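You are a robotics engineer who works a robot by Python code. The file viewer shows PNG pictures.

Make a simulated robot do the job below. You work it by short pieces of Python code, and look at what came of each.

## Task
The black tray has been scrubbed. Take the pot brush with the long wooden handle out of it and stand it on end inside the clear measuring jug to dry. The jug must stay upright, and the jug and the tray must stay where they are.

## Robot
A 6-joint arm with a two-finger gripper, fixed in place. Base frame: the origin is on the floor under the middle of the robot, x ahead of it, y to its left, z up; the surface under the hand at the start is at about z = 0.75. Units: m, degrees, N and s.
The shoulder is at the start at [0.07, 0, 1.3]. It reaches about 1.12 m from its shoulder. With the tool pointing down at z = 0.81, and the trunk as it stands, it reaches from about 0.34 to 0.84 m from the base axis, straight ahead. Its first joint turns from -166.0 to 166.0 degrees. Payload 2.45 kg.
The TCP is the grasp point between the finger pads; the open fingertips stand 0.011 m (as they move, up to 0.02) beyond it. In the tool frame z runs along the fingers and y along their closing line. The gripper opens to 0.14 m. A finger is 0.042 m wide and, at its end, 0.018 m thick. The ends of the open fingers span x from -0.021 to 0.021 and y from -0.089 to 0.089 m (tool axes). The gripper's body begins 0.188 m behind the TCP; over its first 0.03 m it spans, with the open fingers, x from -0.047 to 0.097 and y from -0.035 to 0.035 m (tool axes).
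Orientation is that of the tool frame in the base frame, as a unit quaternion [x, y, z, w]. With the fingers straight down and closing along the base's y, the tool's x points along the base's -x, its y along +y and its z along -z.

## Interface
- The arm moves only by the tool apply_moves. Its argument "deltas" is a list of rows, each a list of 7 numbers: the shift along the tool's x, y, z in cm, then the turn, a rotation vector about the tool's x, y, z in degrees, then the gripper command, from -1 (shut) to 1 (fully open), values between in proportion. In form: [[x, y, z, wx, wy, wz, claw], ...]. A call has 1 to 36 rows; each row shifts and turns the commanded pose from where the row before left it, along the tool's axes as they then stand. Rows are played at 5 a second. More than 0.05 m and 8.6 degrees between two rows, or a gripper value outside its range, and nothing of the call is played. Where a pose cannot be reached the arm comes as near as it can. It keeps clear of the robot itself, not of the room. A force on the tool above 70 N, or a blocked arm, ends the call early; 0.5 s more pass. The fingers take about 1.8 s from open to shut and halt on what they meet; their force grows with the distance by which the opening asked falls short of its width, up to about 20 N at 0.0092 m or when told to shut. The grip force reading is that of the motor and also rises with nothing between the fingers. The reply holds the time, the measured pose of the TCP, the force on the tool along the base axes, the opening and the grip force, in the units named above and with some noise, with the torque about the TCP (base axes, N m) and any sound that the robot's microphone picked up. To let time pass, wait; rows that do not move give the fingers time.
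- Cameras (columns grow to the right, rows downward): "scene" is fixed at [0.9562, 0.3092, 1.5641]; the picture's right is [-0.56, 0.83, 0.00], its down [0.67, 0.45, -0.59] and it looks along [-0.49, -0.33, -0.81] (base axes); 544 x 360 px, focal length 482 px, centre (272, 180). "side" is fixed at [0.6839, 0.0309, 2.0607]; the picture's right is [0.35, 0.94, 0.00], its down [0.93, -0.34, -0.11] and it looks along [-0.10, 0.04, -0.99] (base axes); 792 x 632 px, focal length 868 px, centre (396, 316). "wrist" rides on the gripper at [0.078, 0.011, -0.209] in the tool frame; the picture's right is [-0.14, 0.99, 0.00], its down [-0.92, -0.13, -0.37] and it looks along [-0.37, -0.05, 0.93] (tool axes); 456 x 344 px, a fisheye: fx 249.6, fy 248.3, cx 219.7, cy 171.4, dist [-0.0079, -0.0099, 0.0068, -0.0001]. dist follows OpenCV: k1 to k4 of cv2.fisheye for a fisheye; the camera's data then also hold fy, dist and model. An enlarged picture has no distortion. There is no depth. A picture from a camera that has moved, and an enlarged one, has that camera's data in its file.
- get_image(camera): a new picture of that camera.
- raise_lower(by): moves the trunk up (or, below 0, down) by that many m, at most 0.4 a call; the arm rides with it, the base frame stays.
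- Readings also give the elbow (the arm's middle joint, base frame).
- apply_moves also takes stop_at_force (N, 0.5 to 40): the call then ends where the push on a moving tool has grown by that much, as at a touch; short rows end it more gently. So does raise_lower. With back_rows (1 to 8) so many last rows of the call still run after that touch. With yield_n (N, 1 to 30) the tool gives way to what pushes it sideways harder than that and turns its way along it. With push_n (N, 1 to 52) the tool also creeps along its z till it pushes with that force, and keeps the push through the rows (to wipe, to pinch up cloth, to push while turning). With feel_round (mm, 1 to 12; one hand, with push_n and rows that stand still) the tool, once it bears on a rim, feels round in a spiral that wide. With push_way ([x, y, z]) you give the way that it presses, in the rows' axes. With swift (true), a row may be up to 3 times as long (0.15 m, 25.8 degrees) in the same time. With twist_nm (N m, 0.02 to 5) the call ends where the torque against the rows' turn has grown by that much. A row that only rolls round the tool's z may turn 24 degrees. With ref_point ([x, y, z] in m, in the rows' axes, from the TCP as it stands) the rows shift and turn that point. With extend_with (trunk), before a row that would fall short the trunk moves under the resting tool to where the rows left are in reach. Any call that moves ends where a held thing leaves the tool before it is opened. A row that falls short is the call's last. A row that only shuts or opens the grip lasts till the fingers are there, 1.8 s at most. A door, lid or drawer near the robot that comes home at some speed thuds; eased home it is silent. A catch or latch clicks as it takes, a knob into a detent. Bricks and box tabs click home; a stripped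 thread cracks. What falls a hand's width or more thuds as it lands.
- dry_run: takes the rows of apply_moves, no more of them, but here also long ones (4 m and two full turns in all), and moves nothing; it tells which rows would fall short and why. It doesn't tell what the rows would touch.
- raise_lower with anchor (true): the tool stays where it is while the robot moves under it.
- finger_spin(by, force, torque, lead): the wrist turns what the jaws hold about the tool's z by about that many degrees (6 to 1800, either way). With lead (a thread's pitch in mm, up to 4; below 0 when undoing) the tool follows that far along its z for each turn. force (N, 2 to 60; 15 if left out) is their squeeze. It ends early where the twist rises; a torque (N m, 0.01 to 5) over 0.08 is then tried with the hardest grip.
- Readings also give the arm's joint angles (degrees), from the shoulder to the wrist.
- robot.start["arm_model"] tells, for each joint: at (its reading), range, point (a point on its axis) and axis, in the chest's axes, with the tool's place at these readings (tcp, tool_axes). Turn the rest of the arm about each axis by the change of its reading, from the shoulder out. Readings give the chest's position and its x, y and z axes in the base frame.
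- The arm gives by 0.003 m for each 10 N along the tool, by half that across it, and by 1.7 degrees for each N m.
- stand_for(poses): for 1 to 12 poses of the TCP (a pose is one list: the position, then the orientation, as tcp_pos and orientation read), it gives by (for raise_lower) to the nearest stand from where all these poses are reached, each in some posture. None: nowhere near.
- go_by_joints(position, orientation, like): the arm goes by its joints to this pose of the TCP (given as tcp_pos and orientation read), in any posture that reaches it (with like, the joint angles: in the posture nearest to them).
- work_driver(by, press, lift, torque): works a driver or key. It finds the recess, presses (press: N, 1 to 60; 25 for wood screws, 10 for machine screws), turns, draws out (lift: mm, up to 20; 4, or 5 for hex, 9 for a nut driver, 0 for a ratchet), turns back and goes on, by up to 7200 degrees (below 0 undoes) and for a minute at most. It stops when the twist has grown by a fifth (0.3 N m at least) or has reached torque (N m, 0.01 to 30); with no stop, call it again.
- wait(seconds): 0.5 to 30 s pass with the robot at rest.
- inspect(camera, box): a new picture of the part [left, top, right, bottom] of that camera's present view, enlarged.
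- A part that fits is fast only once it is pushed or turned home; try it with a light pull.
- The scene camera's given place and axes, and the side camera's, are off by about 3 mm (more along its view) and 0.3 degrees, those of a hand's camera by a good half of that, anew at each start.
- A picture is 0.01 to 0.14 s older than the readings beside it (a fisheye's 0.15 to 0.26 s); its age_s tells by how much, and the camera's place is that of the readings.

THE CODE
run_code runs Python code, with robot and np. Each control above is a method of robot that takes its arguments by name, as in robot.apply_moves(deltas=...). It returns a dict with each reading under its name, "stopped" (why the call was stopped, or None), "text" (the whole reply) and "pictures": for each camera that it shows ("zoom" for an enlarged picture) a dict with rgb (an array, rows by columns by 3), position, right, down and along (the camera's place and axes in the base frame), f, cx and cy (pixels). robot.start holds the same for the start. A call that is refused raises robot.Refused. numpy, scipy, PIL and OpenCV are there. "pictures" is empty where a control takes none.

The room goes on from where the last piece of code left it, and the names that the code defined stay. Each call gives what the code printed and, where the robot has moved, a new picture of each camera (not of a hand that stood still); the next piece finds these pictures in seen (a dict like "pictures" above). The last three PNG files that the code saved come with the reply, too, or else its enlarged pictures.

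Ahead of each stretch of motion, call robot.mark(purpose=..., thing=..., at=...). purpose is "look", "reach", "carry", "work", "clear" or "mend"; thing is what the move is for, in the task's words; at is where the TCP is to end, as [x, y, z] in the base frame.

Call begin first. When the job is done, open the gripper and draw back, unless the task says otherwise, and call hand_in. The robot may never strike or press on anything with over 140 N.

Request:
begin()

```text
The code runs in /workdir/runs/start0.
t: 0.0
tcp_pos: [0.5428, 0.3135, 1.0101]
orientation: [0.0, 1.0, 0.0, 0.0]
contact_force: [0.0, -0.3, 0.3]
torque: [0.0, -0.02, 0.02]
grip_width: 0.1401
finger_force: 0.0
joint angles: [-33.4, 38.7, 0.0, 101.6, 0.0, 39.7, 33.4]
elbow: [0.3136, 0.1595, 1.602]
trunk travel left (down, up): [-0.11, 0.12]
chest position: [0.0404, -0.0, 1.2999]
chest axes: [[1.0, 0.0004, 0.0], [-0.0004, 1.0, 0.0], [0.0, 0.0, 1.0]]
at 0 s; pictures: scene, wrist, side
```

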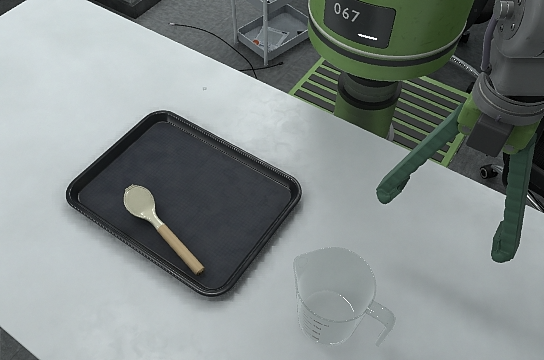

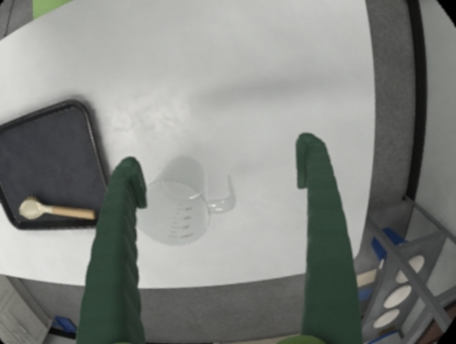

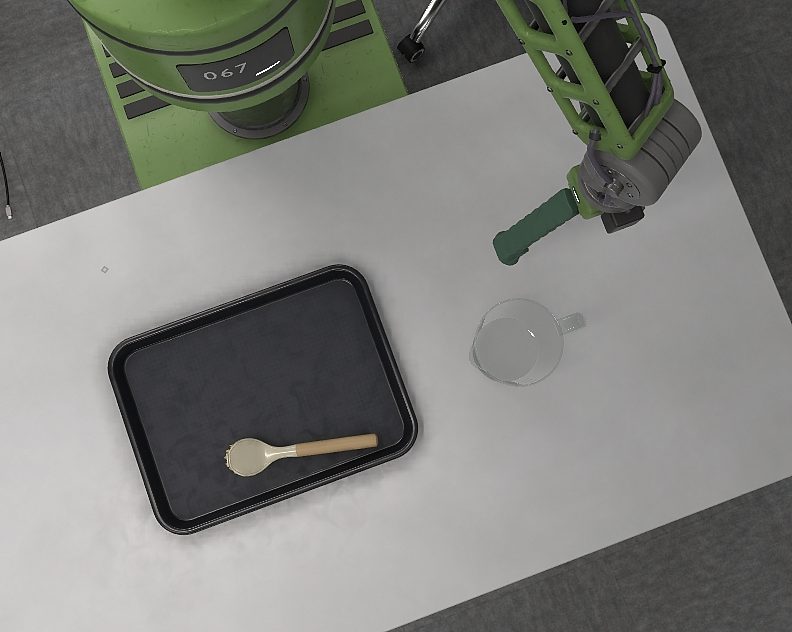

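```python
from PIL import Image
import json
print(robot.start.keys())
print(robot.start['arm_model'])
for k,p in robot.start['pictures'].items():
    print(k,{a:(b if a!='rgb' else b.shape) for a,b in p.items()})
Z={}
def zoom(name,cam,box):
    r=robot.inspect(camera=cam,box=box)
    p=list(r['pictures'].values())[0]
    Z[name]=p
    Image.fromarray(p['rgb']).save(name+'.png')
    print(name,{a:(b if a!='rgb' else b.shape) for a,b in p.items()})
    return p
zoom('sb','side',[210,390,400,520])
zoom('cb','scene',[105,170,225,290])
zoom('cj','scene',[275,230,405,360])
```

```text
dict_keys(['stopped', 'text', 't', 'tcp_pos', 'orientation', 'contact_force', 'torque', 'grip_width', 'finger_force', 'joint angles', 'elbow', 'trunk travel left (down, up)', 'chest position', 'chest axes', 'pictures', 'arm_model'])
{'at': [-33.4, 38.69, 0.0, 101.57, 0.0, 39.74, 33.38], 'range': [[-164.0, 164.0], [-84.0, 118.0], [0.0, 0.0], [2.0, 147.0], [-164.0, 164.0], [-115.0, 115.0], [-172.0, 172.0]], 'point': [[0.03, 0.0, -0.175], [0.03, 0.0, 0.0], [0.0951, 0.0429, 0.0974], [0.2732, 0.1604, 0.2997], [0.3645, 0.2206, 0.2308], [0.5038, 0.3125, 0.03], [0.5038, 0.3125, -0.04]], 'axis': [[0.0, 0.0, -1.0], [-0.5505, 0.8348, 0.0], [0.0, 0.0, 0.0], [-0.5505, 0.8348, 0.0], [0.5337, 0.352, -0.7689], [-0.5506, 0.8348, 0.0], [0.0, 0.0, -1.0]], 'slides': [False, False, False, False, False, False, False], 'tcp': [0.5038, 0.3125, -0.29], 'tool_axes': [[-1.0, -0.0005, 0.0], [-0.0005, 1.0, 0.0], [0.0, 0.0, -1.0]]}
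scene {'position': array([0.9562, 0.3092, 1.5641]), 'right': array([-0.5581,  0.8298,  0.    ]), 'down': array([ 0.6693,  0.4501, -0.5911]), 'along': array([-0.4905, -0.3299, -0.8066]), 'f': 482.0, 'cx': 272.0, 'cy': 180.0, 'age_s': 0.048, 'rgb': (360, 544, 3)}
wrist {'position': array([0.4653, 0.3243, 1.2203]), 'right': array([1.372e-01, 9.905e-01, 3.000e-04]), 'down': array([ 0.9206, -0.1276,  0.3691]), 'along': array([ 0.3657, -0.0504, -0.9294]), 'f': 249.6, 'cx': 219.7, 'cy': 171.4, 'fy': 248.3, 'dist': array([-0.0079, -0.0099,  0.0068, -0.0001]), 'model': 'fisheye', 'age_s': 0.232, 'rgb': (344, 456, 3)}
side {'position': array([0.6839, 0.0309, 2.0607]), 'right': array([0.3465, 0.9381, 0.    ]), 'down': array([ 0.9329, -0.3446, -0.1051]), 'along': array([-0.0986,  0.0364, -0.9945]), 'f': 868.2, 'cx': 396.0, 'cy': 316.0, 'age_s': 0.07, 'rgb': (632, 792, 3)}
sb {'position': array([0.6839, 0.0309, 2.0607]), 'right': array([0.3465, 0.9381, 0.    ]), 'down': array([ 0.9329, -0.3446, -0.1051]), 'along': array([-0.0986,  0.0364, -0.9945]), 'f': 3619.0, 'cx': 775.3, 'cy': -263.4, 'age_s': 0.07, 'rgb': (632, 792, 3)}
cb {'position': array([0.9562, 0.3092, 1.5641]), 'right': array([-0.5581,  0.8298,  0.    ]), 'down': array([ 0.6693,  0.4501, -0.5911]), 'along': array([-0.4905, -0.3299, -0.8066]), 'f': 1445.9, 'cx': 593.0, 'cy': 30.0, 'age_s': 0.048, 'rgb': (360, 544, 3)}
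cj {'position': array([0.9562, 0.3092, 1.5641]), 'right': array([-0.5581,  0.8298,  0.    ]), 'down': array([ 0.6693,  0.4501, -0.5911]), 'along': array([-0.4905, -0.3299, -0.8066]), 'f': 1334.7, 'cx': 83.7, 'cy': -138.5, 'age_s': 0.048, 'rgb': (360, 544, 3)}
at 0 s; pictures: sb.png, cb.png, cj.png
```

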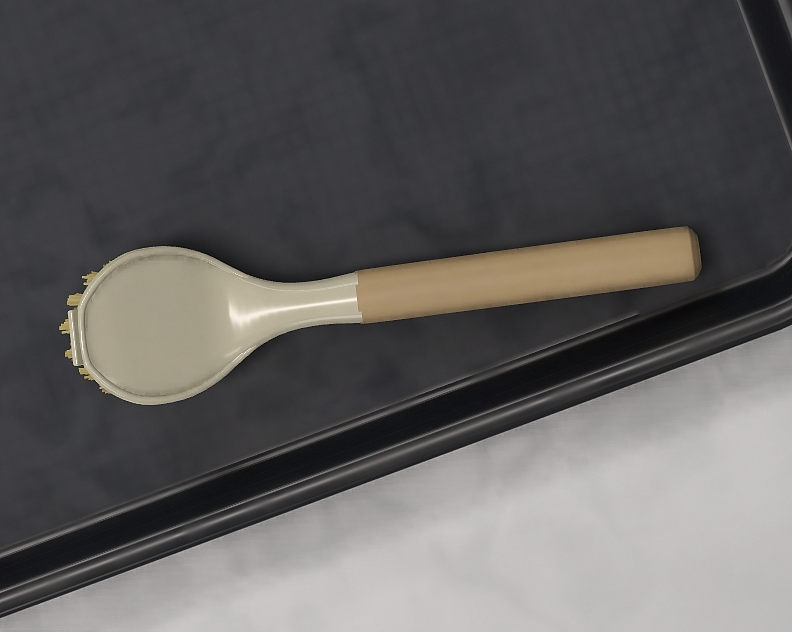

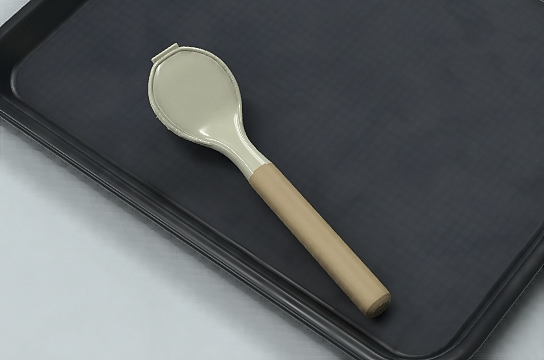

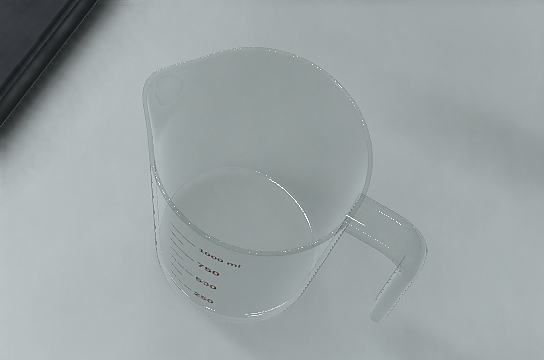

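```python
zoom('sj','side',[455,280,605,400])
zoom('wb','wrist',[5,170,115,250])
zoom('wj','wrist',[130,140,260,255])
```

```text
sj {'position': array([0.6839, 0.0309, 2.0607]), 'right': array([0.3465, 0.9381, 0.    ]), 'down': array([ 0.9329, -0.3446, -0.1051]), 'along': array([-0.0986,  0.0364, -0.9945]), 'f': 4572.5, 'cx': -309.7, 'cy': 189.6, 'age_s': 0.07, 'rgb': (632, 792, 3)}
wb {'position': array([0.4653, 0.3243, 1.2203]), 'right': array([1.372e-01, 9.905e-01, 3.000e-04]), 'down': array([ 0.9206, -0.1276,  0.3691]), 'along': array([ 0.3657, -0.0504, -0.9294]), 'f': 569.6, 'cx': 710.3, 'cy': 99.3, 'age_s': 0.232, 'rgb': (456, 456, 3)}
wj {'position': array([0.4653, 0.3243, 1.2203]), 'right': array([1.372e-01, 9.905e-01, 3.000e-04]), 'down': array([ 0.9206, -0.1276,  0.3691]), 'along': array([ 0.3657, -0.0504, -0.9294]), 'f': 810.8, 'cx': 318.1, 'cy': 132.6, 'age_s': 0.232, 'rgb': (456, 456, 3)}
at 0 s; pictures: sj.png, wb.png, wj.png
```

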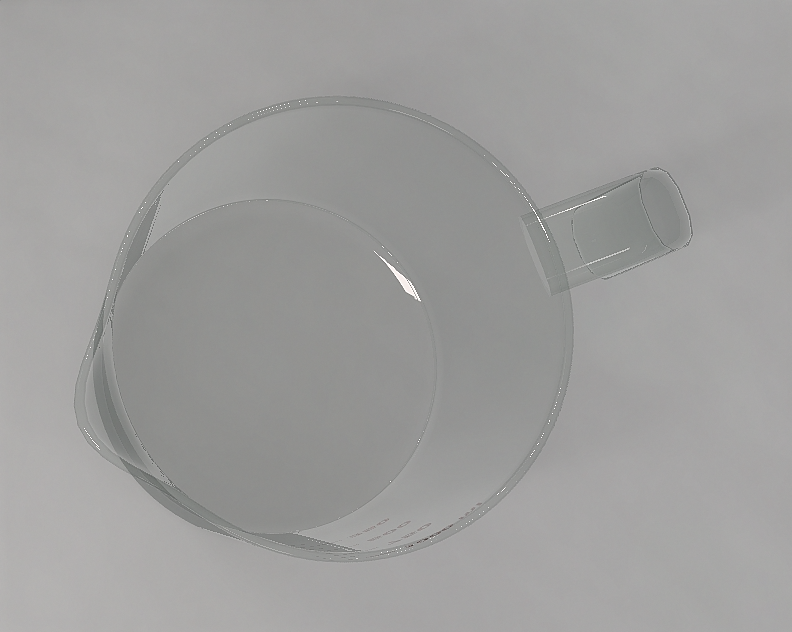

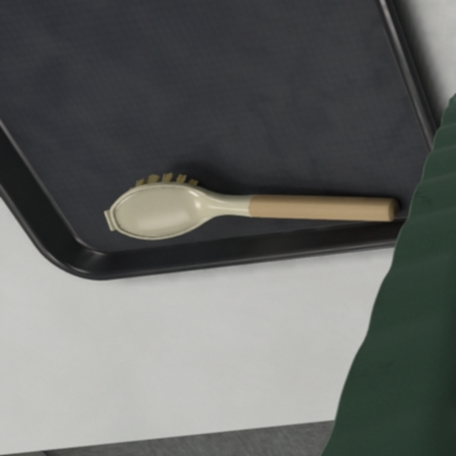

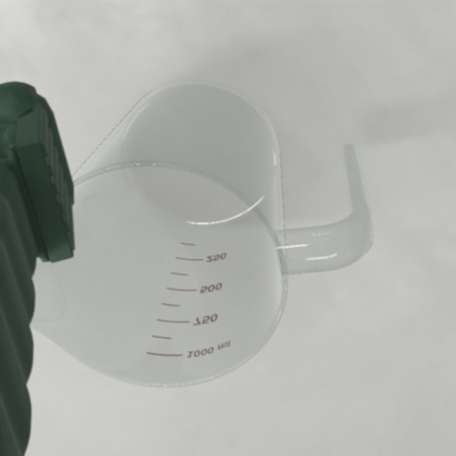

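```python
from scipy.optimize import least_squares
from scipy.spatial.transform import Rotation as Rot, Slerp
def ray(p,u,v):
    d=p['along']+p['right']*(u-p['cx'])/p['f']+p['down']*(v-p['cy'])/p.get('fy',p['f'])
    return np.array(p['position']),d/np.linalg.norm(d)
def proj(p,X):
    d=np.array(X)-p['position']
    x,y,z=d@p['right'],d@p['down'],d@p['along']
    if p.get('model')=='fisheye':
        r=np.hypot(x,y);th=np.arctan2(r,z);k=p['dist']
        td=th*(1+k[0]*th**2+k[1]*th**4+k[2]*th**6+k[3]*th**8)
        return np.stack([p['cx']+p['f']*td*x/r,p['cy']+p['fy']*td*y/r],-1)
    return np.stack([p['cx']+p['f']*x/z,p['cy']+p['f']*y/z],-1)
def onz(p,u,v,z):
    o,d=ray(p,u,v);return o+d*(z-o[2])/d[2]
def tri(*obs):
    A=np.zeros((3,3));b=np.zeros(3);rs=[ray(Z[n],u,v) for n,u,v in obs]
    for o,d in rs:
        M=np.eye(3)-np.outer(d,d);A+=M;b+=M@o
    X=np.linalg.solve(A,b)
    return X.round(4),[round(float(np.linalg.norm(np.cross(X-o,d))),4) for o,d in rs]
print('end',tri(('sb',699,253),('cb',378,306),('wb',395,209)))
print('joint',tri(('sb',360,297),('cb',261,175),('wb',250,206)))
print('tip',tri(('sb',73,338),('cb',164,52),('wb',108,220)))
print('headc',tri(('sb',160,325),('cb',193,94),('wb',157,213)))
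for z in (.75,.76,.77,.78,.79):
    print(z,onz(Z['sb'],699,253,z),onz(Z['sb'],360,297,z))
# jug rim
rim={'sj':[(330,96),(250,111),(180,157),(430,116),(500,165),(574,330),(560,402),(520,476),(440,540),(350,561),(280,552)],
'cj':[(250,47),(300,57),(345,90),(368,130),(372,165),(340,228),(300,250),(260,256),(210,242),(170,205)],
'wj':[(140,162),(200,171),(250,200),(286,280),(270,335),(220,376),(170,386),(110,375)]}
def fitc(obs,x0,fixz=None):
    def res(x):
        out=[]
        for n,l in obs.items():
            for u,v in l:
                P=onz(Z[n],u,v,x[2] if fixz is None else fixz);out.append(np.hypot(*(P[:2]-x[:2]))-x[3])
        return out
    s=least_squares(res,x0);return s.x.round(4),np.round(s.fun,4)
print(fitc(rim,[.66,.2,.9,.06]))
bot={'sj':[(265,198),(180,219),(120,290),(370,243),(420,302),(437,370),(410,460),(340,518),(270,533)],
'cj':[(240,166),(280,184),(310,228),(190,182),(170,205)],'wj':[(200,84),(150,95),(277,155),(260,203),(200,223),(125,150)]}
print(fitc(bot,[.66,.2,.755,.05]))
```

```text
end (array([ 0.7155, -0.0102,  0.7625]), [0.0035, 0.0031, 0.0018])
joint (array([ 0.6883, -0.1269,  0.7744]), [0.0035, 0.0028, 0.0024])
tip (array([ 0.6672, -0.219 ,  0.809 ]), [0.0035, 0.0026, 0.001])
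headc (array([ 0.6739, -0.1925,  0.7931]), [0.0029, 0.0025, 0.0014])
0.75 [ 0.71923051 -0.01136136  0.75      ] [ 0.69180517 -0.13068945  0.75      ]
0.76 [ 0.71896095 -0.01103893  0.76      ] [ 0.69174486 -0.1294566   0.76      ]
0.77 [ 0.7186914 -0.0107165  0.77     ] [ 0.69168455 -0.12822375  0.77      ]
0.78 [ 0.71842185 -0.01039406  0.78      ] [ 0.69162423 -0.1269909   0.78      ]
0.79 [ 0.71815229 -0.01007163  0.79      ] [ 0.69156392 -0.12575805  0.79      ]
(array([0.6564, 0.2193, 0.8954, 0.06  ]), array([-0.0037, -0.0026, -0.002 , -0.0041, -0.0043, -0.0014, -0.0011,
        0.0002,  0.002 ,  0.0027,  0.0029,  0.0014,  0.0021,  0.0021,
        0.0021,  0.0015, -0.0008, -0.0017, -0.0014, -0.0017, -0.003 ,
        0.0008,  0.0022,  0.0036,  0.0029,  0.0023,  0.0012, -0.0004,
       -0.002 ]))
(array([0.6567, 0.2195, 0.7508, 0.0484]), array([-0.0033, -0.0012, -0.0007, -0.0059, -0.0037, -0.0016,  0.0006,
        0.0019,  0.0028,  0.0053,  0.0042,  0.0025,  0.0003, -0.002 ,
        0.0011,  0.0007,  0.0034,  0.0026, -0.0025, -0.0044]))
at 0 s; pictures: none, as the robot has not moved
```

```python
zoom('cg','scene',[364,90,544,270])
zoom('ct','scene',[150,215,270,305])
zoom('st','side',[290,390,430,500])
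```

```text
cg {'position': array([0.9562, 0.3092, 1.5641]), 'right': array([-0.5581,  0.8298,  0.    ]), 'down': array([ 0.6693,  0.4501, -0.5911]), 'along': array([-0.4905, -0.3299, -0.8066]), 'f': 963.9, 'cx': 0.0, 'cy': 180.0, 'age_s': 0.048, 'rgb': (360, 544, 3)}
ct {'position': array([0.9562, 0.3092, 1.5641]), 'right': array([-0.5581,  0.8298,  0.    ]), 'down': array([ 0.6693,  0.4501, -0.5911]), 'along': array([-0.4905, -0.3299, -0.8066]), 'f': 1927.8, 'cx': 520.0, 'cy': -140.0, 'age_s': 0.048, 'rgb': (360, 544, 3)}
st {'position': array([0.6839, 0.0309, 2.0607]), 'right': array([0.3465, 0.9381, 0.    ]), 'down': array([ 0.9329, -0.3446, -0.1051]), 'along': array([-0.0986,  0.0364, -0.9945]), 'f': 4911.5, 'cx': 599.7, 'cy': -413.8, 'age_s': 0.07, 'rgb': (632, 792, 3)}
at 0 s; pictures: cg.png, ct.png, st.png
```

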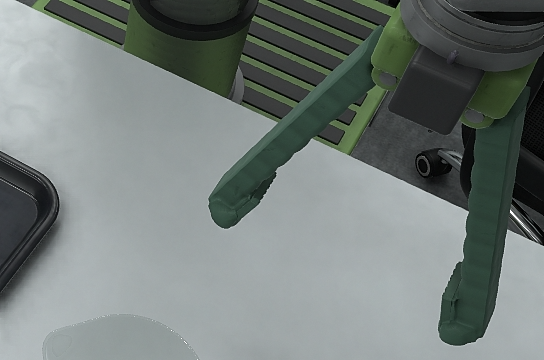

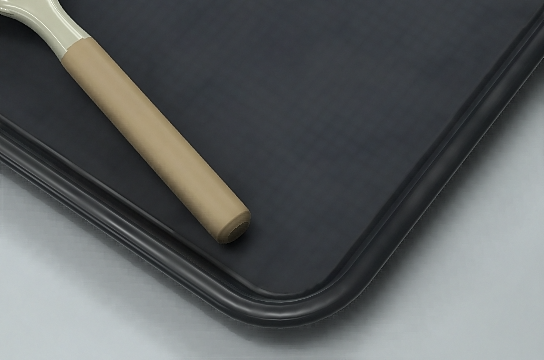

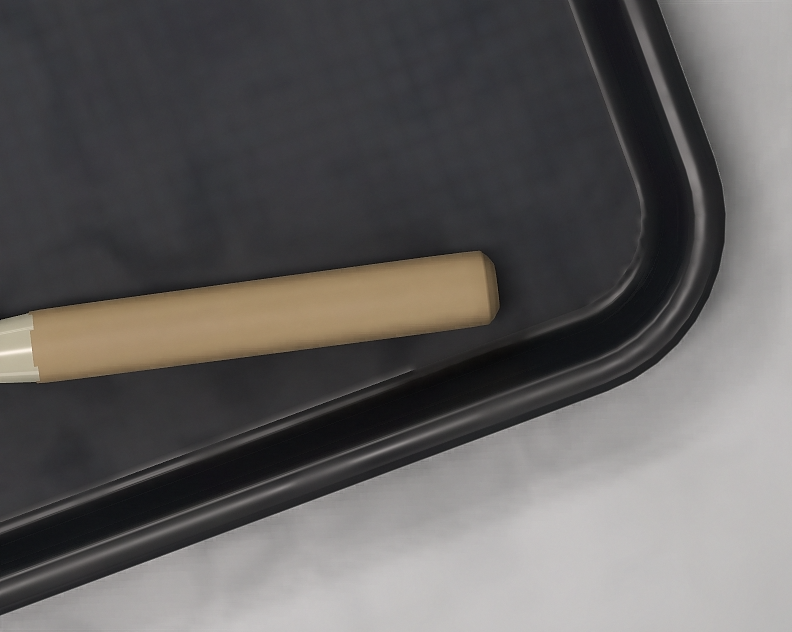

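```python
camof={'s':0,'c':1,'w':2}
def adj(n,x):
    p=dict(Z[n]);c=x[6*camof[n[0]]:][:6];R=Rot.from_rotvec(c[3:])
    p['position']=p['position']+c[:3]
    for k in('right','down','along'):p[k]=R.apply(np.array(p[k]))
    return p
pts={'end':[('sb',699,253),('cb',378,306),('wb',395,209),('ct',235,229)],
'joint':[('sb',360,297),('cb',261,177),('wb',251,206)],
'tip':[('sb',73,338),('cb',164,52),('wb',108,220)]}
# tray outer edges: far side (x max), jug side (y max)
far={'st':[(0,613),(300,503),(600,394)],'ct':[(0,169),(110,240),(220,311)],'wb':[(150,275),(390,246)]}
sid={'st':[(659,0),(712,145)],'ct':[(544,60),(390,270)]}
def res(x):
    out=[]
    for i,(sp,sr) in enumerate([(.003,.3),(.003,.3),(.0018,.18)]):
        out+=list(x[6*i:6*i+3]/sp)+list(np.degrees(x[6*i+3:6*i+6])/sr)
    y=x[18:]
    for j,(k,l) in enumerate(pts.items()):
        for n,u,v in l:
            o,d=ray(adj(n,x),u,v);out+=list(np.cross(y[3*j:3*j+3]-o,d)/.001)
    cx,cy,zr,rr,zb,rb=y[9:15]
    for obs,z,r,s in((rim,zr,rr,.0007),(bot,zb,rb,.0015)):
        for n,l in obs.items():
            p=adj(n,x)
            for u,v in l:
                P=onz(p,u,v,z);out.append((np.hypot(P[0]-cx,P[1]-cy)-r)/s)
    xf,ys,zt,a=y[15:19]
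    for n,l in far.items():
        for u,v in l:
            P=onz(adj(n,x),u,v,zt);out.append((P[0]+a*P[1]-xf)/.001)
    for n,l in sid.items():
        for u,v in l:
            P=onz(adj(n,x),u,v,zt);out.append((P[1]-a*(P[0]-.7)-ys)/.001)
    out.append((zb-.753)/.004)
    return out
x0=np.r_[np.zeros(18),.7155,-.01,.7625,.688,-.127,.774,.667,-.219,.809,.656,.219,.895,.06,.752,.048,.75,.03,.775,0]
s=least_squares(res,x0,x_scale=.001);BA=s.x
np.set_printoptions(precision=4,suppress=True,linewidth=150)
print(s.cost,BA[:18].reshape(3,6));print(BA[18:27].reshape(3,3),BA[27:33],BA[33:])
print(np.sqrt(np.diag(np.linalg.inv(s.jac.T@s.jac)))[18:])
p=adj('st',BA)
for nm,u,v,z in[('floor edge',250,428,.753),('wall foot',254,440,.757),('wall top',268,478,.773),('outer',280,510,.773),('h1',240,283,.768),('h2',250,354,.768)]:
    print(nm,onz(p,u,v,z))
```

```text
23.117642438907918 [[-0.0009  0.0012  0.0014  0.0043  0.0031 -0.0012]
 [-0.0014  0.002   0.0011 -0.0011 -0.0021 -0.0043]
 [ 0.0008 -0.0012 -0.0013  0.0002 -0.0005  0.001 ]]
[[ 0.713  -0.0053  0.7683]
 [ 0.6863 -0.1209  0.7785]
 [ 0.6649 -0.2125  0.8138]] [0.6546 0.2229 0.8983 0.0595 0.7553 0.048 ] [0.7483 0.0627 0.7708 0.0031]
[0.0021 0.0023 0.0032 0.0022 0.0025 0.0033 0.0022 0.0028 0.0032 0.0018 0.0018 0.0023 0.0003 0.003  0.0004 0.0021 0.0021 0.0032 0.0048]
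floor edge [ 0.7261 -0.0779  0.753 ]
wall foot [ 0.7293 -0.0776  0.757 ]
wall top [ 0.7391 -0.0762  0.773 ]
outer [ 0.7479 -0.0761  0.773 ]
h1 [ 0.6896 -0.0664  0.768 ]
h2 [ 0.7077 -0.0702  0.768 ]
at 0 s; pictures: none, as the robot has not moved
```

```python
zoom('sg','side',[475,190,595,286])
zoom('wf','wrist',[270,115,360,205])
zoom('cf','scene',[360,155,450,215])
```

```text
sg {'position': array([0.6839, 0.0309, 2.0607]), 'right': array([0.3465, 0.9381, 0.    ]), 'down': array([ 0.9329, -0.3446, -0.1051]), 'along': array([-0.0986,  0.0364, -0.9945]), 'f': 5715.7, 'cx': -519.1, 'cy': 829.5, 'age_s': 0.07, 'rgb': (632, 792, 3)}
wf {'position': array([0.4653, 0.3243, 1.2203]), 'right': array([0.1372, 0.9905, 0.0003]), 'down': array([ 0.9206, -0.1276,  0.3691]), 'along': array([ 0.3657, -0.0504, -0.9294]), 'f': 1031.6, 'cx': -211.1, 'cy': 283.4, 'age_s': 0.232, 'rgb': (456, 456, 3)}
cf {'position': array([0.9562, 0.3092, 1.5641]), 'right': array([-0.5581,  0.8298,  0.    ]), 'down': array([ 0.6693,  0.4501, -0.5911]), 'along': array([-0.4905, -0.3299, -0.8066]), 'f': 2891.8, 'cx': -526.0, 'cy': 150.0, 'age_s': 0.048, 'rgb': (360, 544, 3)}
at 0 s; pictures: sg.png, wf.png, cf.png
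```

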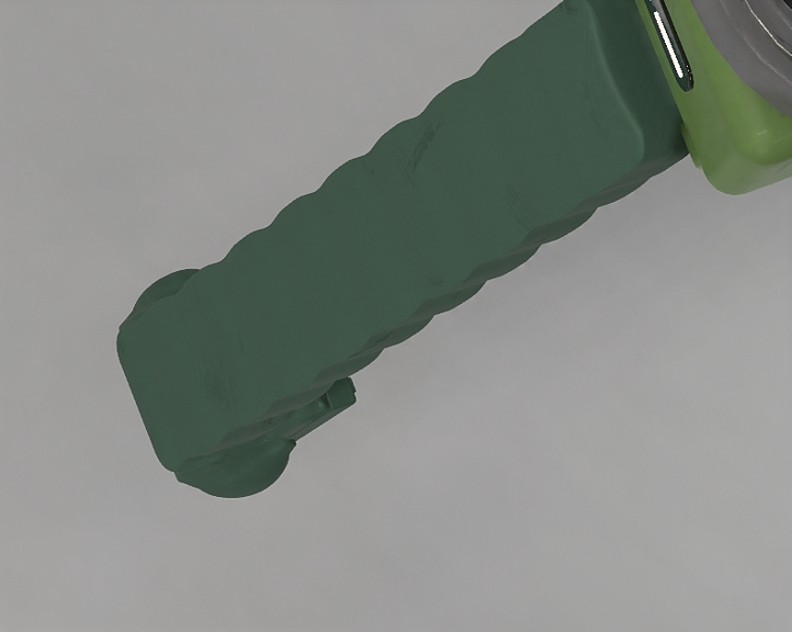

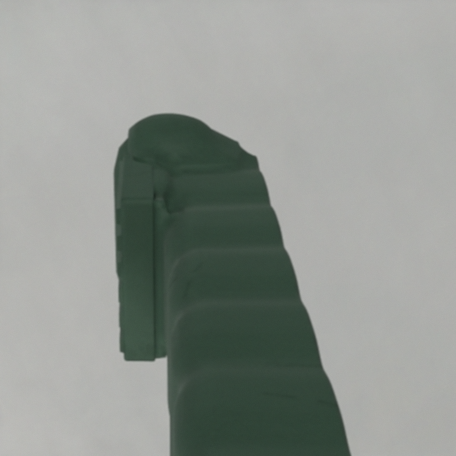

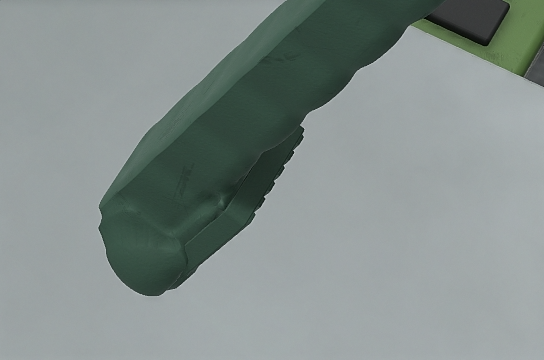

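```python
last=robot.start
def pose(r=None):
    r=r or last
    return np.array(r['tcp_pos'],float),Rot.from_quat(r['orientation'])
def claw(w):return float(np.clip(2*w/.14-1,-1,1))
def rows_from(p,R,seq):
    rows=[]
    for q,S,c in seq:
        rows.append([*(R.inv().apply(q-p)*100),*np.degrees((R.inv()*S).as_rotvec()),c]);p,R=q,S
    return [[float(v) for v in r] for r in rows]
def bez(P,s):
    P=[np.array(p,float) for p in P]
    while len(P)>1:P=[a*(1-s)+b*s for a,b in zip(P,P[1:])]
    return P[0]
ease=lambda s:(lambda s:s*s*(3-2*s))(np.clip(s,0,1))
def sl(A,B,s):return A*Rot.from_rotvec((A.inv()*B).as_rotvec()*s)
def chk(rows):
    a=np.array(rows);print(len(a),'max step',np.linalg.norm(a[:,:3],axis=1).max(),np.linalg.norm(a[:,3:6],axis=1).max())
E,J,T=BA[18:27].reshape(3,3)
a=(J-E)/np.linalg.norm(J-E);ah=np.r_[a[:2],0];ah/=np.linalg.norm(ah)
t=np.radians(30);up=np.array([0,0,1.])
d=ah*np.sin(t)-up*np.cos(t);xt=ah*np.cos(t)+up*np.sin(t)
Rg=Rot.from_matrix(np.c_[xt,np.cross(d,xt),d])
H=E+a*.082;G=H-d*.011
PG=G-d*.06
print(H,G,PG,Rg.as_quat())
p0,R0=pose()
N=18
seq=[(bez([p0,[.60,.17,1.02],PG-d*.14,PG],ease(i/N)),sl(R0,Rg,ease(i/(N-1))),claw(.14+(.036-.14)*ease(i/(N-4)))) for i in range(1,N+1)]
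for q,S,c in seq:print(q,round(c,2))
rows=rows_from(p0,R0,seq);chk(rows)
print(robot.dry_run(deltas=rows)['text'])
Rp=Rg*Rot.from_rotvec([0,-np.radians(85),0])
print('place: tool z',Rp.apply([0,0,1]),'brush axis',(Rp*Rg.inv()).apply(a))
print(robot.dry_run(deltas=rows_from(p0,R0,seq+[(G,Rg,-.5),(G+[0,0,.1],Rg,-1),(np.array([.66,.15,1.08]),Rp,-1),(np.array([.655,.22,1.08]),Rp,-1),(np.array([.66,.24,.89]),Rp,-1)]))['text'])
```

```text
[ 0.6946 -0.0849  0.7753] [ 0.6958 -0.0796  0.7848] [ 0.7026 -0.0503  0.8368] [-0.6014  0.7559 -0.1611 -0.2025]
[0.5443 0.3097 1.0103] 0.98
[0.5489 0.2987 1.0109] 0.92
[0.5564 0.2815 1.0111] 0.82
[0.567  0.2589 1.0104] 0.71
[0.5804 0.232  1.0081] 0.57
[0.5962 0.2018 1.0035] 0.42
[0.6138 0.1694 0.9962] 0.26
[0.6321 0.1362 0.9859] 0.1
[0.65   0.1034 0.9726] -0.05
[0.6665 0.0721 0.9566] -0.19
[0.6804 0.0434 0.9385] -0.31
[0.6912 0.018  0.9189] -0.4
[ 0.6985 -0.0034  0.899 ] -0.46
[ 0.7025 -0.0207  0.8798] -0.49
[ 0.7039 -0.0338  0.8628] -0.49
[ 0.7037 -0.043   0.8491] -0.49
[ 0.703  -0.0485  0.84  ] -0.49
[ 0.7026 -0.0503  0.8368] -0.49
18 max step 3.971096955717792 7.2093005878093415
every row is in reach
place: tool z [ 0.184   0.7982 -0.5736] brush axis [-0.0388 -0.1682 -0.985 ]
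every row is in reach
at 0 s; pictures: scene, wrist, side
```

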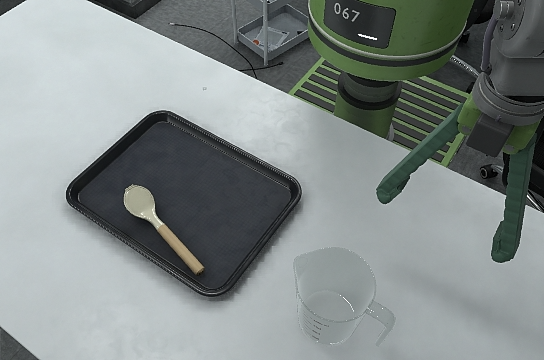

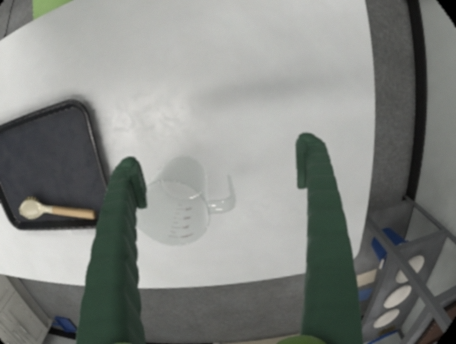

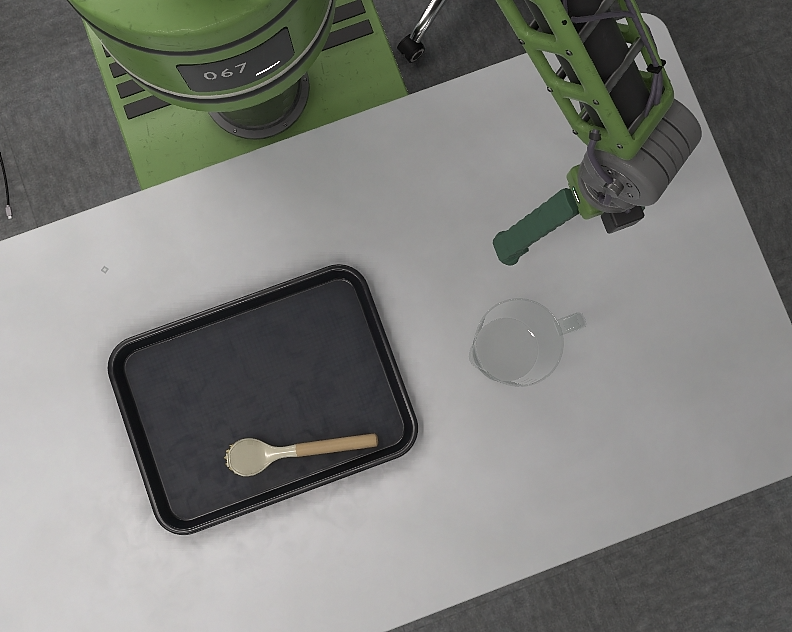

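```python
robot.mark(purpose='reach',thing='pot brush with the long wooden handle',at=[float(v) for v in G])
last=robot.apply_moves(deltas=rows);print(last['text'])
zoom('w2','wrist',[110,60,350,300])
zoom('c2','scene',[105,150,265,290])
zoom('s2','side',[210,390,400,520])
```

```text
t: 4.0
tcp_pos: [0.7052, -0.0526, 0.8371]
orientation: [-0.601, 0.755, -0.162, -0.204]
contact_force: [0.1, -0.4, 0.4]
torque: [-0.01, 0.03, 0.02]
grip_width: 0.0347
finger_force: 0.0
joint angles: [-8.9, 72.2, 0.0, 69.1, -34.1, 56.2, -44.4]
elbow: [0.4704, 0.0634, 1.3893]
joints allow a turn about the tool's z of: [210.0, -120.0]
trunk travel left (down, up): [-0.11, 0.12]
chest position: [0.0404, 0.0001, 1.2999]
chest axes: [[1.0, 0.0, 0.0], [0.0, 1.0, -0.0001], [0.0, 0.0001, 1.0]]
w2 {'position': array([ 0.7026, -0.012 ,  1.0587]), 'right': array([-0.938 ,  0.3401, -0.0673]), 'down': array([ 0.3464,  0.927 , -0.1438]), 'along': array([ 0.0135, -0.1582, -0.9873]), 'f': 385.3, 'cx': 204.3, 'cy': 207.9, 'age_s': 0.237, 'rgb': (456, 456, 3)}
c2 {'position': array([0.9562, 0.3092, 1.5641]), 'right': array([-0.5581,  0.8298,  0.    ]), 'down': array([ 0.6693,  0.4501, -0.5911]), 'along': array([-0.4905, -0.3299, -0.8066]), 'f': 1239.3, 'cx': 495.7, 'cy': 77.1, 'age_s': 0.086, 'rgb': (360, 544, 3)}
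s2 {'position': array([0.6839, 0.0309, 2.0607]), 'right': array([0.3465, 0.9381, 0.    ]), 'down': array([ 0.9329, -0.3446, -0.1051]), 'along': array([-0.0986,  0.0364, -0.9945]), 'f': 3619.0, 'cx': 775.3, 'cy': -263.4, 'age_s': 0.042, 'rgb': (632, 792, 3)}
at 4 s; pictures: scene, wrist, side, w2.png, c2.png, s2.png
```

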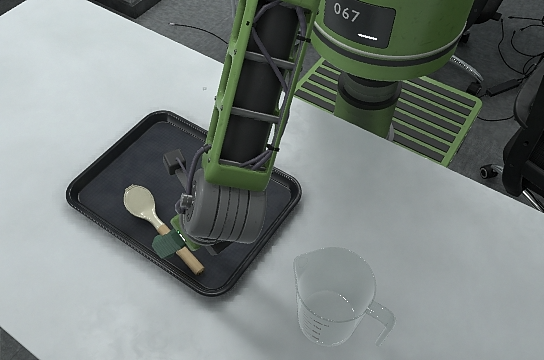

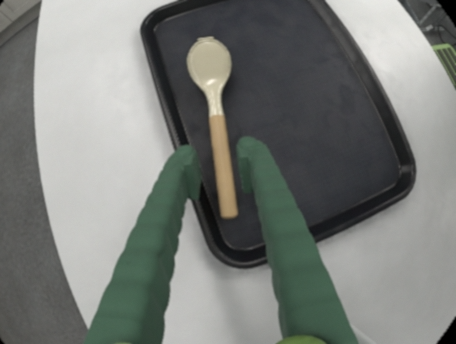

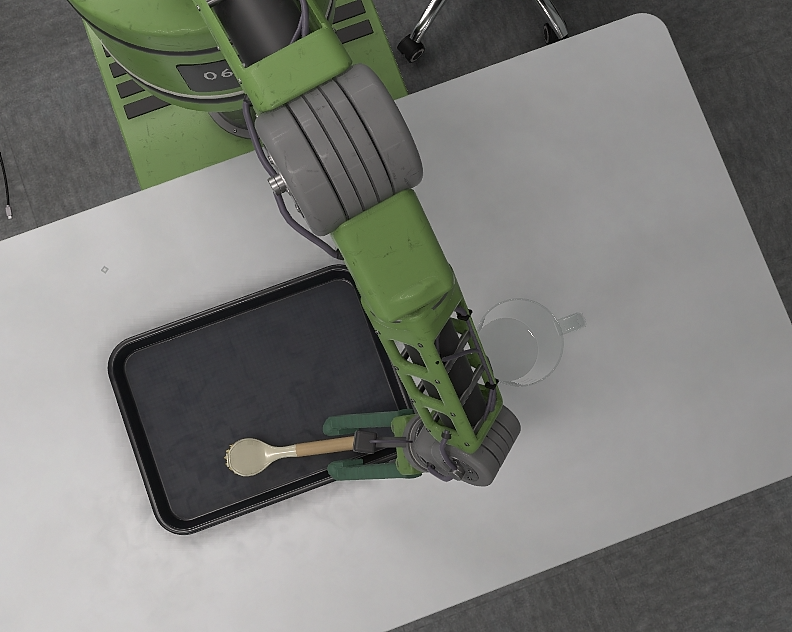

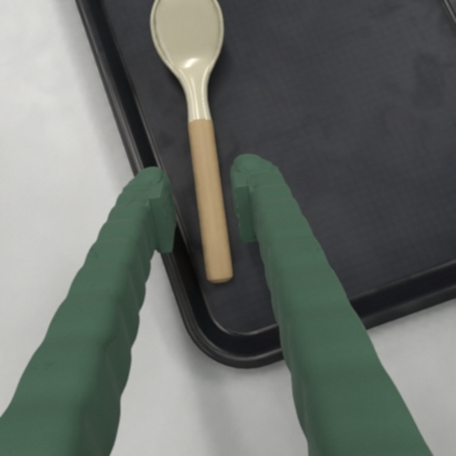

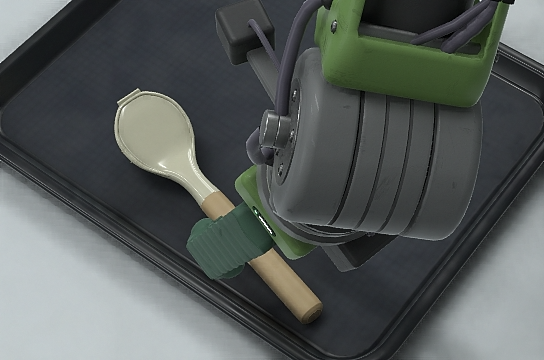

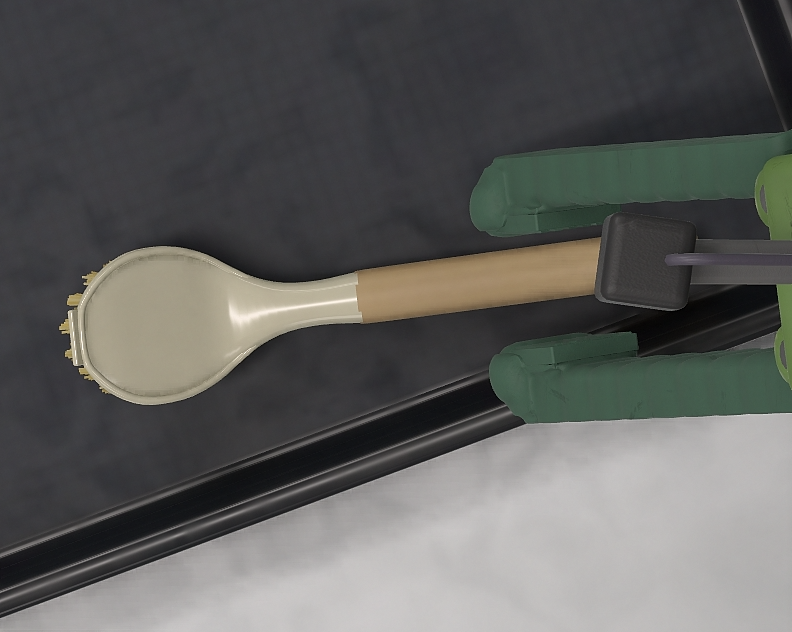

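```python
r=robot.get_image(camera='wrist');print(r['text'])
def adj(n,x):
    p=dict(Z[n]);c=x[6*camof[n[0]]:][:6]
    M=np.c_[p['right'],p['down'],p['along']]
    R=Rot.from_rotvec(M@c[3:])
    p['position']=p['position']+M@c[:3]
    for k in('right','down','along'):p[k]=R.apply(np.array(p[k]))
    return p
pts['end'].append(('w2',220,281));pts['joint'].append(('w2',200,121))
far['w2']=[(76,0),(131,165),(183,320)];sid['w2']=[(283,361),(455,298)]
x0[18:]=BA[18:]
s=least_squares(res,x0,x_scale=.001);BA=s.x
print(s.cost,BA[:18].reshape(3,6));print(BA[18:27].reshape(3,3),BA[27:33],BA[33:])
print(np.sqrt(np.diag(np.linalg.inv(s.jac.T@s.jac)))[18:])
p,R=pose()
print('tcp in side',proj(adj('s2',BA),p),'wrist',proj(adj('w2',BA),p))
for nm,o in {'far pad back':[('s2',637,332),('w2',172,251)],'near pad back':[('s2',612,228),('w2',243,241)],'far tip':[('s2',489,368),('w2',153,167)],'near tip':[('s2',470,207),('w2',247,154)]}.items():
    A=np.zeros((3,3));b=np.zeros(3)
    for n,u,v in o:
        oo,dd=ray(adj(n,BA),u,v);M=np.eye(3)-np.outer(dd,dd);A+=M;b+=M@oo
    print(nm,R.inv().apply(np.linalg.solve(A,b)-p))
```

```text
taken
25.451191297802808 [[ 0.001  -0.0015 -0.0009  0.0045  0.0037  0.0008]
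 [ 0.0028 -0.0004 -0.001  -0.0017  0.0014  0.0048]
 [-0.0002  0.0002  0.0017 -0.0002  0.0013 -0.0013]]
[[ 0.7134 -0.0038  0.7685]
 [ 0.6866 -0.12    0.7781]
 [ 0.6651 -0.2113  0.8134]] [0.6548 0.2239 0.8978 0.0595 0.7548 0.0481] [0.7486 0.0636 0.7706 0.0004]
[0.0009 0.0013 0.0027 0.001  0.0017 0.0028 0.0012 0.0019 0.0028 0.0008 0.0009 0.002  0.0002 0.0027 0.0004 0.0008 0.001  0.0025 0.0039]
tcp in side [547.1337 286.9329] wrist [201.954  199.0156]
far pad back [-0.0145 -0.0176 -0.0322]
near pad back [ 0.0011  0.0179 -0.0574]
far tip [ 0.022  -0.0245  0.0049]
near tip [0.0204 0.0295 0.0096]
at 4 s; pictures: none, as the robot has not moved
```

```python
E,J,T=BA[18:27].reshape(3,3)
a=(J-E)/np.linalg.norm(J-E)
H=E+a*.088;G=H-d*.01+[-.002,0,0];G[2]=.7815
p,R=pose()
N=6
seq=[(p+(G-p)*s,sl(R,Rg,min(1,2*s)),claw(.031)) for s in (.2,.42,.64,.82,.94,1)]
rows=rows_from(p,R,seq);chk(rows);print(G)
robot.mark(purpose='reach',thing='pot brush with the long wooden handle',at=[float(v) for v in G])
last=robot.apply_moves(deltas=rows,stop_at_force=3);print(last['text'])
zoom('w3','wrist',[130,60,310,240])
zoom('c3','scene',[105,150,265,290])
zoom('s3','side',[210,390,400,520])
```

```text
6 max step 1.4353170740046721 0.0953747986989348
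[ 0.6928 -0.0844  0.7815]
t: 7.1
tcp_pos: [0.6925, -0.0823, 0.7834]
orientation: [-0.601, 0.757, -0.162, -0.2]
contact_force: [0.0, 0.4, 0.3]
torque: [0.01, 0.0, -0.02]
grip_width: 0.0308
finger_force: 0.1
joint angles: [-6.3, 76.7, 0.0, 69.5, -37.3, 50.9, -42.3]
elbow: [0.4814, 0.0445, 1.3568]
joints allow a turn about the tool's z of: [210.0, -130.0]
trunk travel left (down, up): [-0.11, 0.12]
chest position: [0.0404, -0.0, 1.2999]
chest axes: [[1.0, 0.0, 0.0], [0.0, 1.0, 0.0], [0.0, 0.0, 1.0]]
w3 {'position': array([ 0.6893, -0.0463,  1.0032]), 'right': array([-0.9379,  0.3399, -0.07  ]), 'down': array([ 0.3466,  0.9281, -0.1359]), 'along': array([ 0.0188, -0.1518, -0.9882]), 'f': 558.3, 'cx': 226.9, 'cy': 286.5, 'age_s': 0.235, 'rgb': (456, 456, 3)}
c3 {'position': array([0.9562, 0.3092, 1.5641]), 'right': array([-0.5581,  0.8298,  0.    ]), 'down': array([ 0.6693,  0.4501, -0.5911]), 'along': array([-0.4905, -0.3299, -0.8066]), 'f': 1239.3, 'cx': 495.7, 'cy': 77.1, 'age_s': 0.051, 'rgb': (360, 544, 3)}
s3 {'position': array([0.6839, 0.0309, 2.0607]), 'right': array([0.3465, 0.9381, 0.    ]), 'down': array([ 0.9329, -0.3446, -0.1051]), 'along': array([-0.0986,  0.0364, -0.9945]), 'f': 3619.0, 'cx': 775.3, 'cy': -263.4, 'age_s': 0.073, 'rgb': (632, 792, 3)}
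at 7 s; pictures: scene, wrist, side, w3.png, c3.png, s3.png
```

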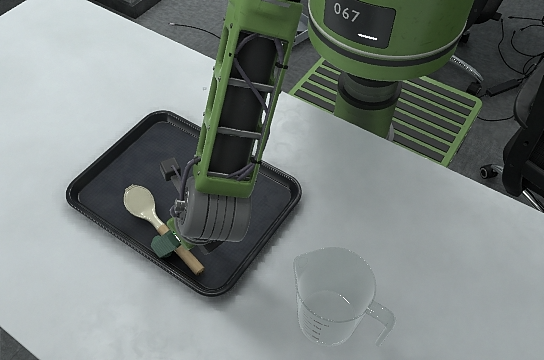

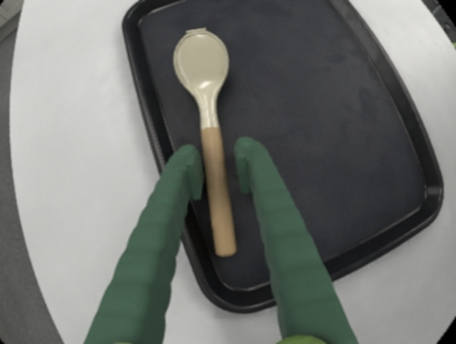

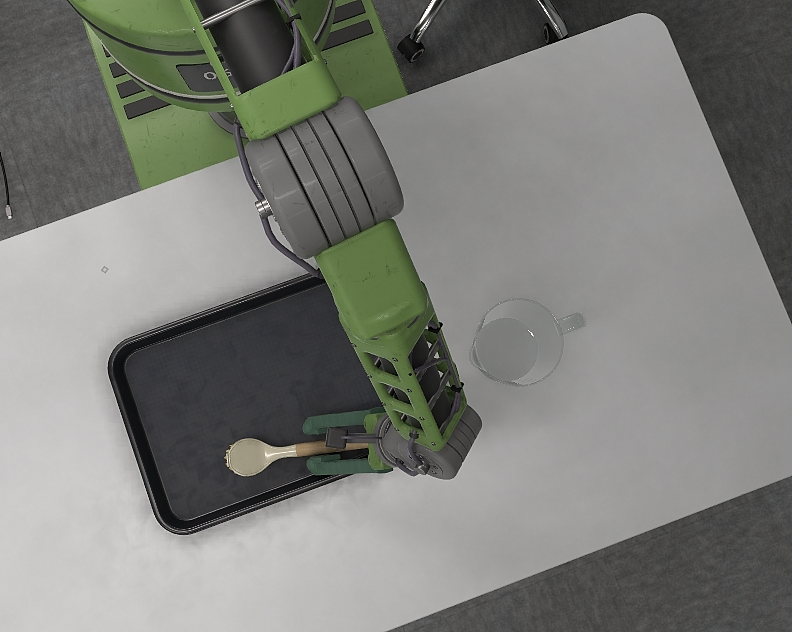

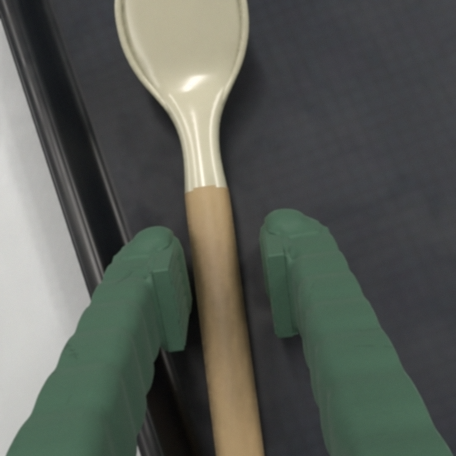

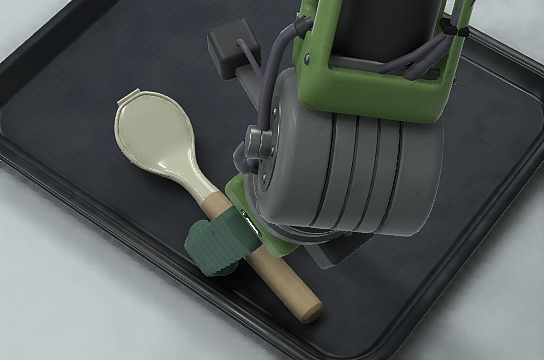

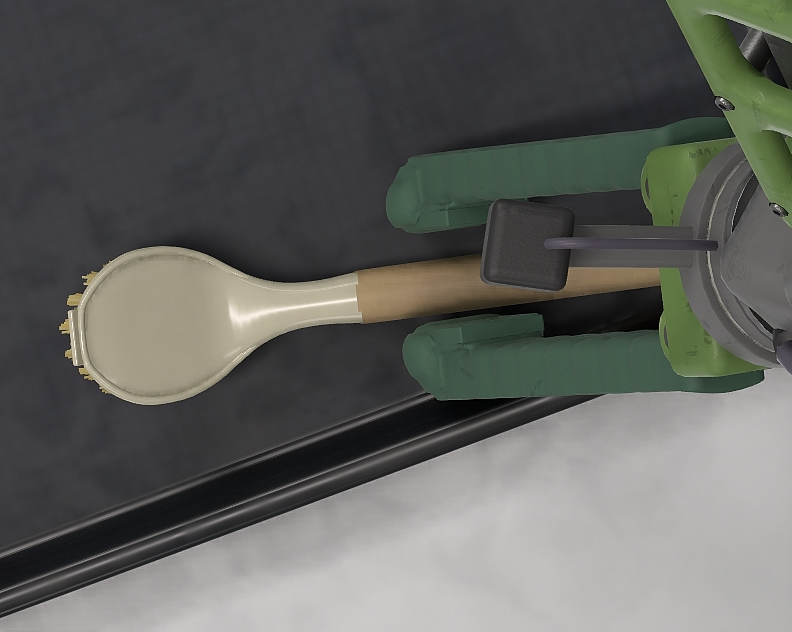

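```python
p,R=pose()
G2=p+np.array([.002,-.002,-.003])
rows=rows_from(p,R,[(G2,R,claw(.031))])
robot.mark(purpose='reach',thing='pot brush with the long wooden handle',at=[float(v) for v in G2])
last=robot.apply_moves(deltas=rows,stop_at_force=3);print(last['text'])
if not last['stopped']:
    last=robot.apply_moves(deltas=[[0,0,0,0,0,0,-1]]*2);print(last['text'])
zoom('w4','wrist',[110,10,330,270])
zoom('c4','scene',[105,150,265,290])
zoom('s4','side',[210,390,400,520])
```

```text
t: 7.8
tcp_pos: [0.693, -0.0838, 0.7796]
orientation: [-0.601, 0.757, -0.162, -0.2]
contact_force: [-0.7, -0.4, 0.3]
torque: [-0.02, -0.02, -0.01]
grip_width: 0.0308
finger_force: 0.0
joint angles: [-6.1, 77.3, 0.0, 68.8, -37.3, 50.9, -42.5]
elbow: [0.4821, 0.0425, 1.3561]
joints allow a turn about the tool's z of: [210.0, -130.0]
trunk travel left (down, up): [-0.11, 0.12]
chest position: [0.0404, -0.0, 1.2999]
chest axes: [[1.0, 0.0, 0.0], [0.0, 1.0, 0.0], [0.0, 0.0, 1.0]]
t: 8.9
tcp_pos: [0.6931, -0.0838, 0.7796]
orientation: [-0.601, 0.757, -0.162, -0.2]
contact_force: [0.0, 0.0, 0.1]
mean force: [-0.03, -0.13, 0.09]
torque: [-0.02, 0.01, 0.02]
grip_width: 0.0193
finger_force: 19.0
joint angles: [-6.1, 77.3, 0.0, 68.8, -37.3, 50.9, -42.5]
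elbow: [0.4855, 0.0451, 1.3515]
joints allow a turn about the tool's z of: [210.0, -130.0]
trunk travel left (down, up): [-0.11, 0.12]
chest position: [0.0404, -0.0, 1.2999]
chest axes: [[1.0, 0.0, 0.0], [0.0, 1.0, 0.0], [0.0, 0.0, 1.0]]
w4 {'position': array([ 0.6907, -0.0469,  0.9994]), 'right': array([-0.9382,  0.3388, -0.0709]), 'down': array([ 0.3455,  0.9281, -0.1388]), 'along': array([ 0.0188, -0.1546, -0.9878]), 'f': 353.1, 'cx': 227.1, 'cy': 295.6, 'age_s': 0.246, 'rgb': (456, 456, 3)}
c4 {'position': array([0.9562, 0.3092, 1.5641]), 'right': array([-0.5581,  0.8298,  0.    ]), 'down': array([ 0.6693,  0.4501, -0.5911]), 'along': array([-0.4905, -0.3299, -0.8066]), 'f': 1239.3, 'cx': 495.7, 'cy': 77.1, 'age_s': 0.096, 'rgb': (360, 544, 3)}
s4 {'position': array([0.6839, 0.0309, 2.0607]), 'right': array([0.3465, 0.9381, 0.    ]), 'down': array([ 0.9329, -0.3446, -0.1051]), 'along': array([-0.0986,  0.0364, -0.9945]), 'f': 3619.0, 'cx': 775.3, 'cy': -263.4, 'age_s': 0.051, 'rgb': (632, 792, 3)}
at 9 s; pictures: scene, wrist, side, w4.png, c4.png, s4.png
```

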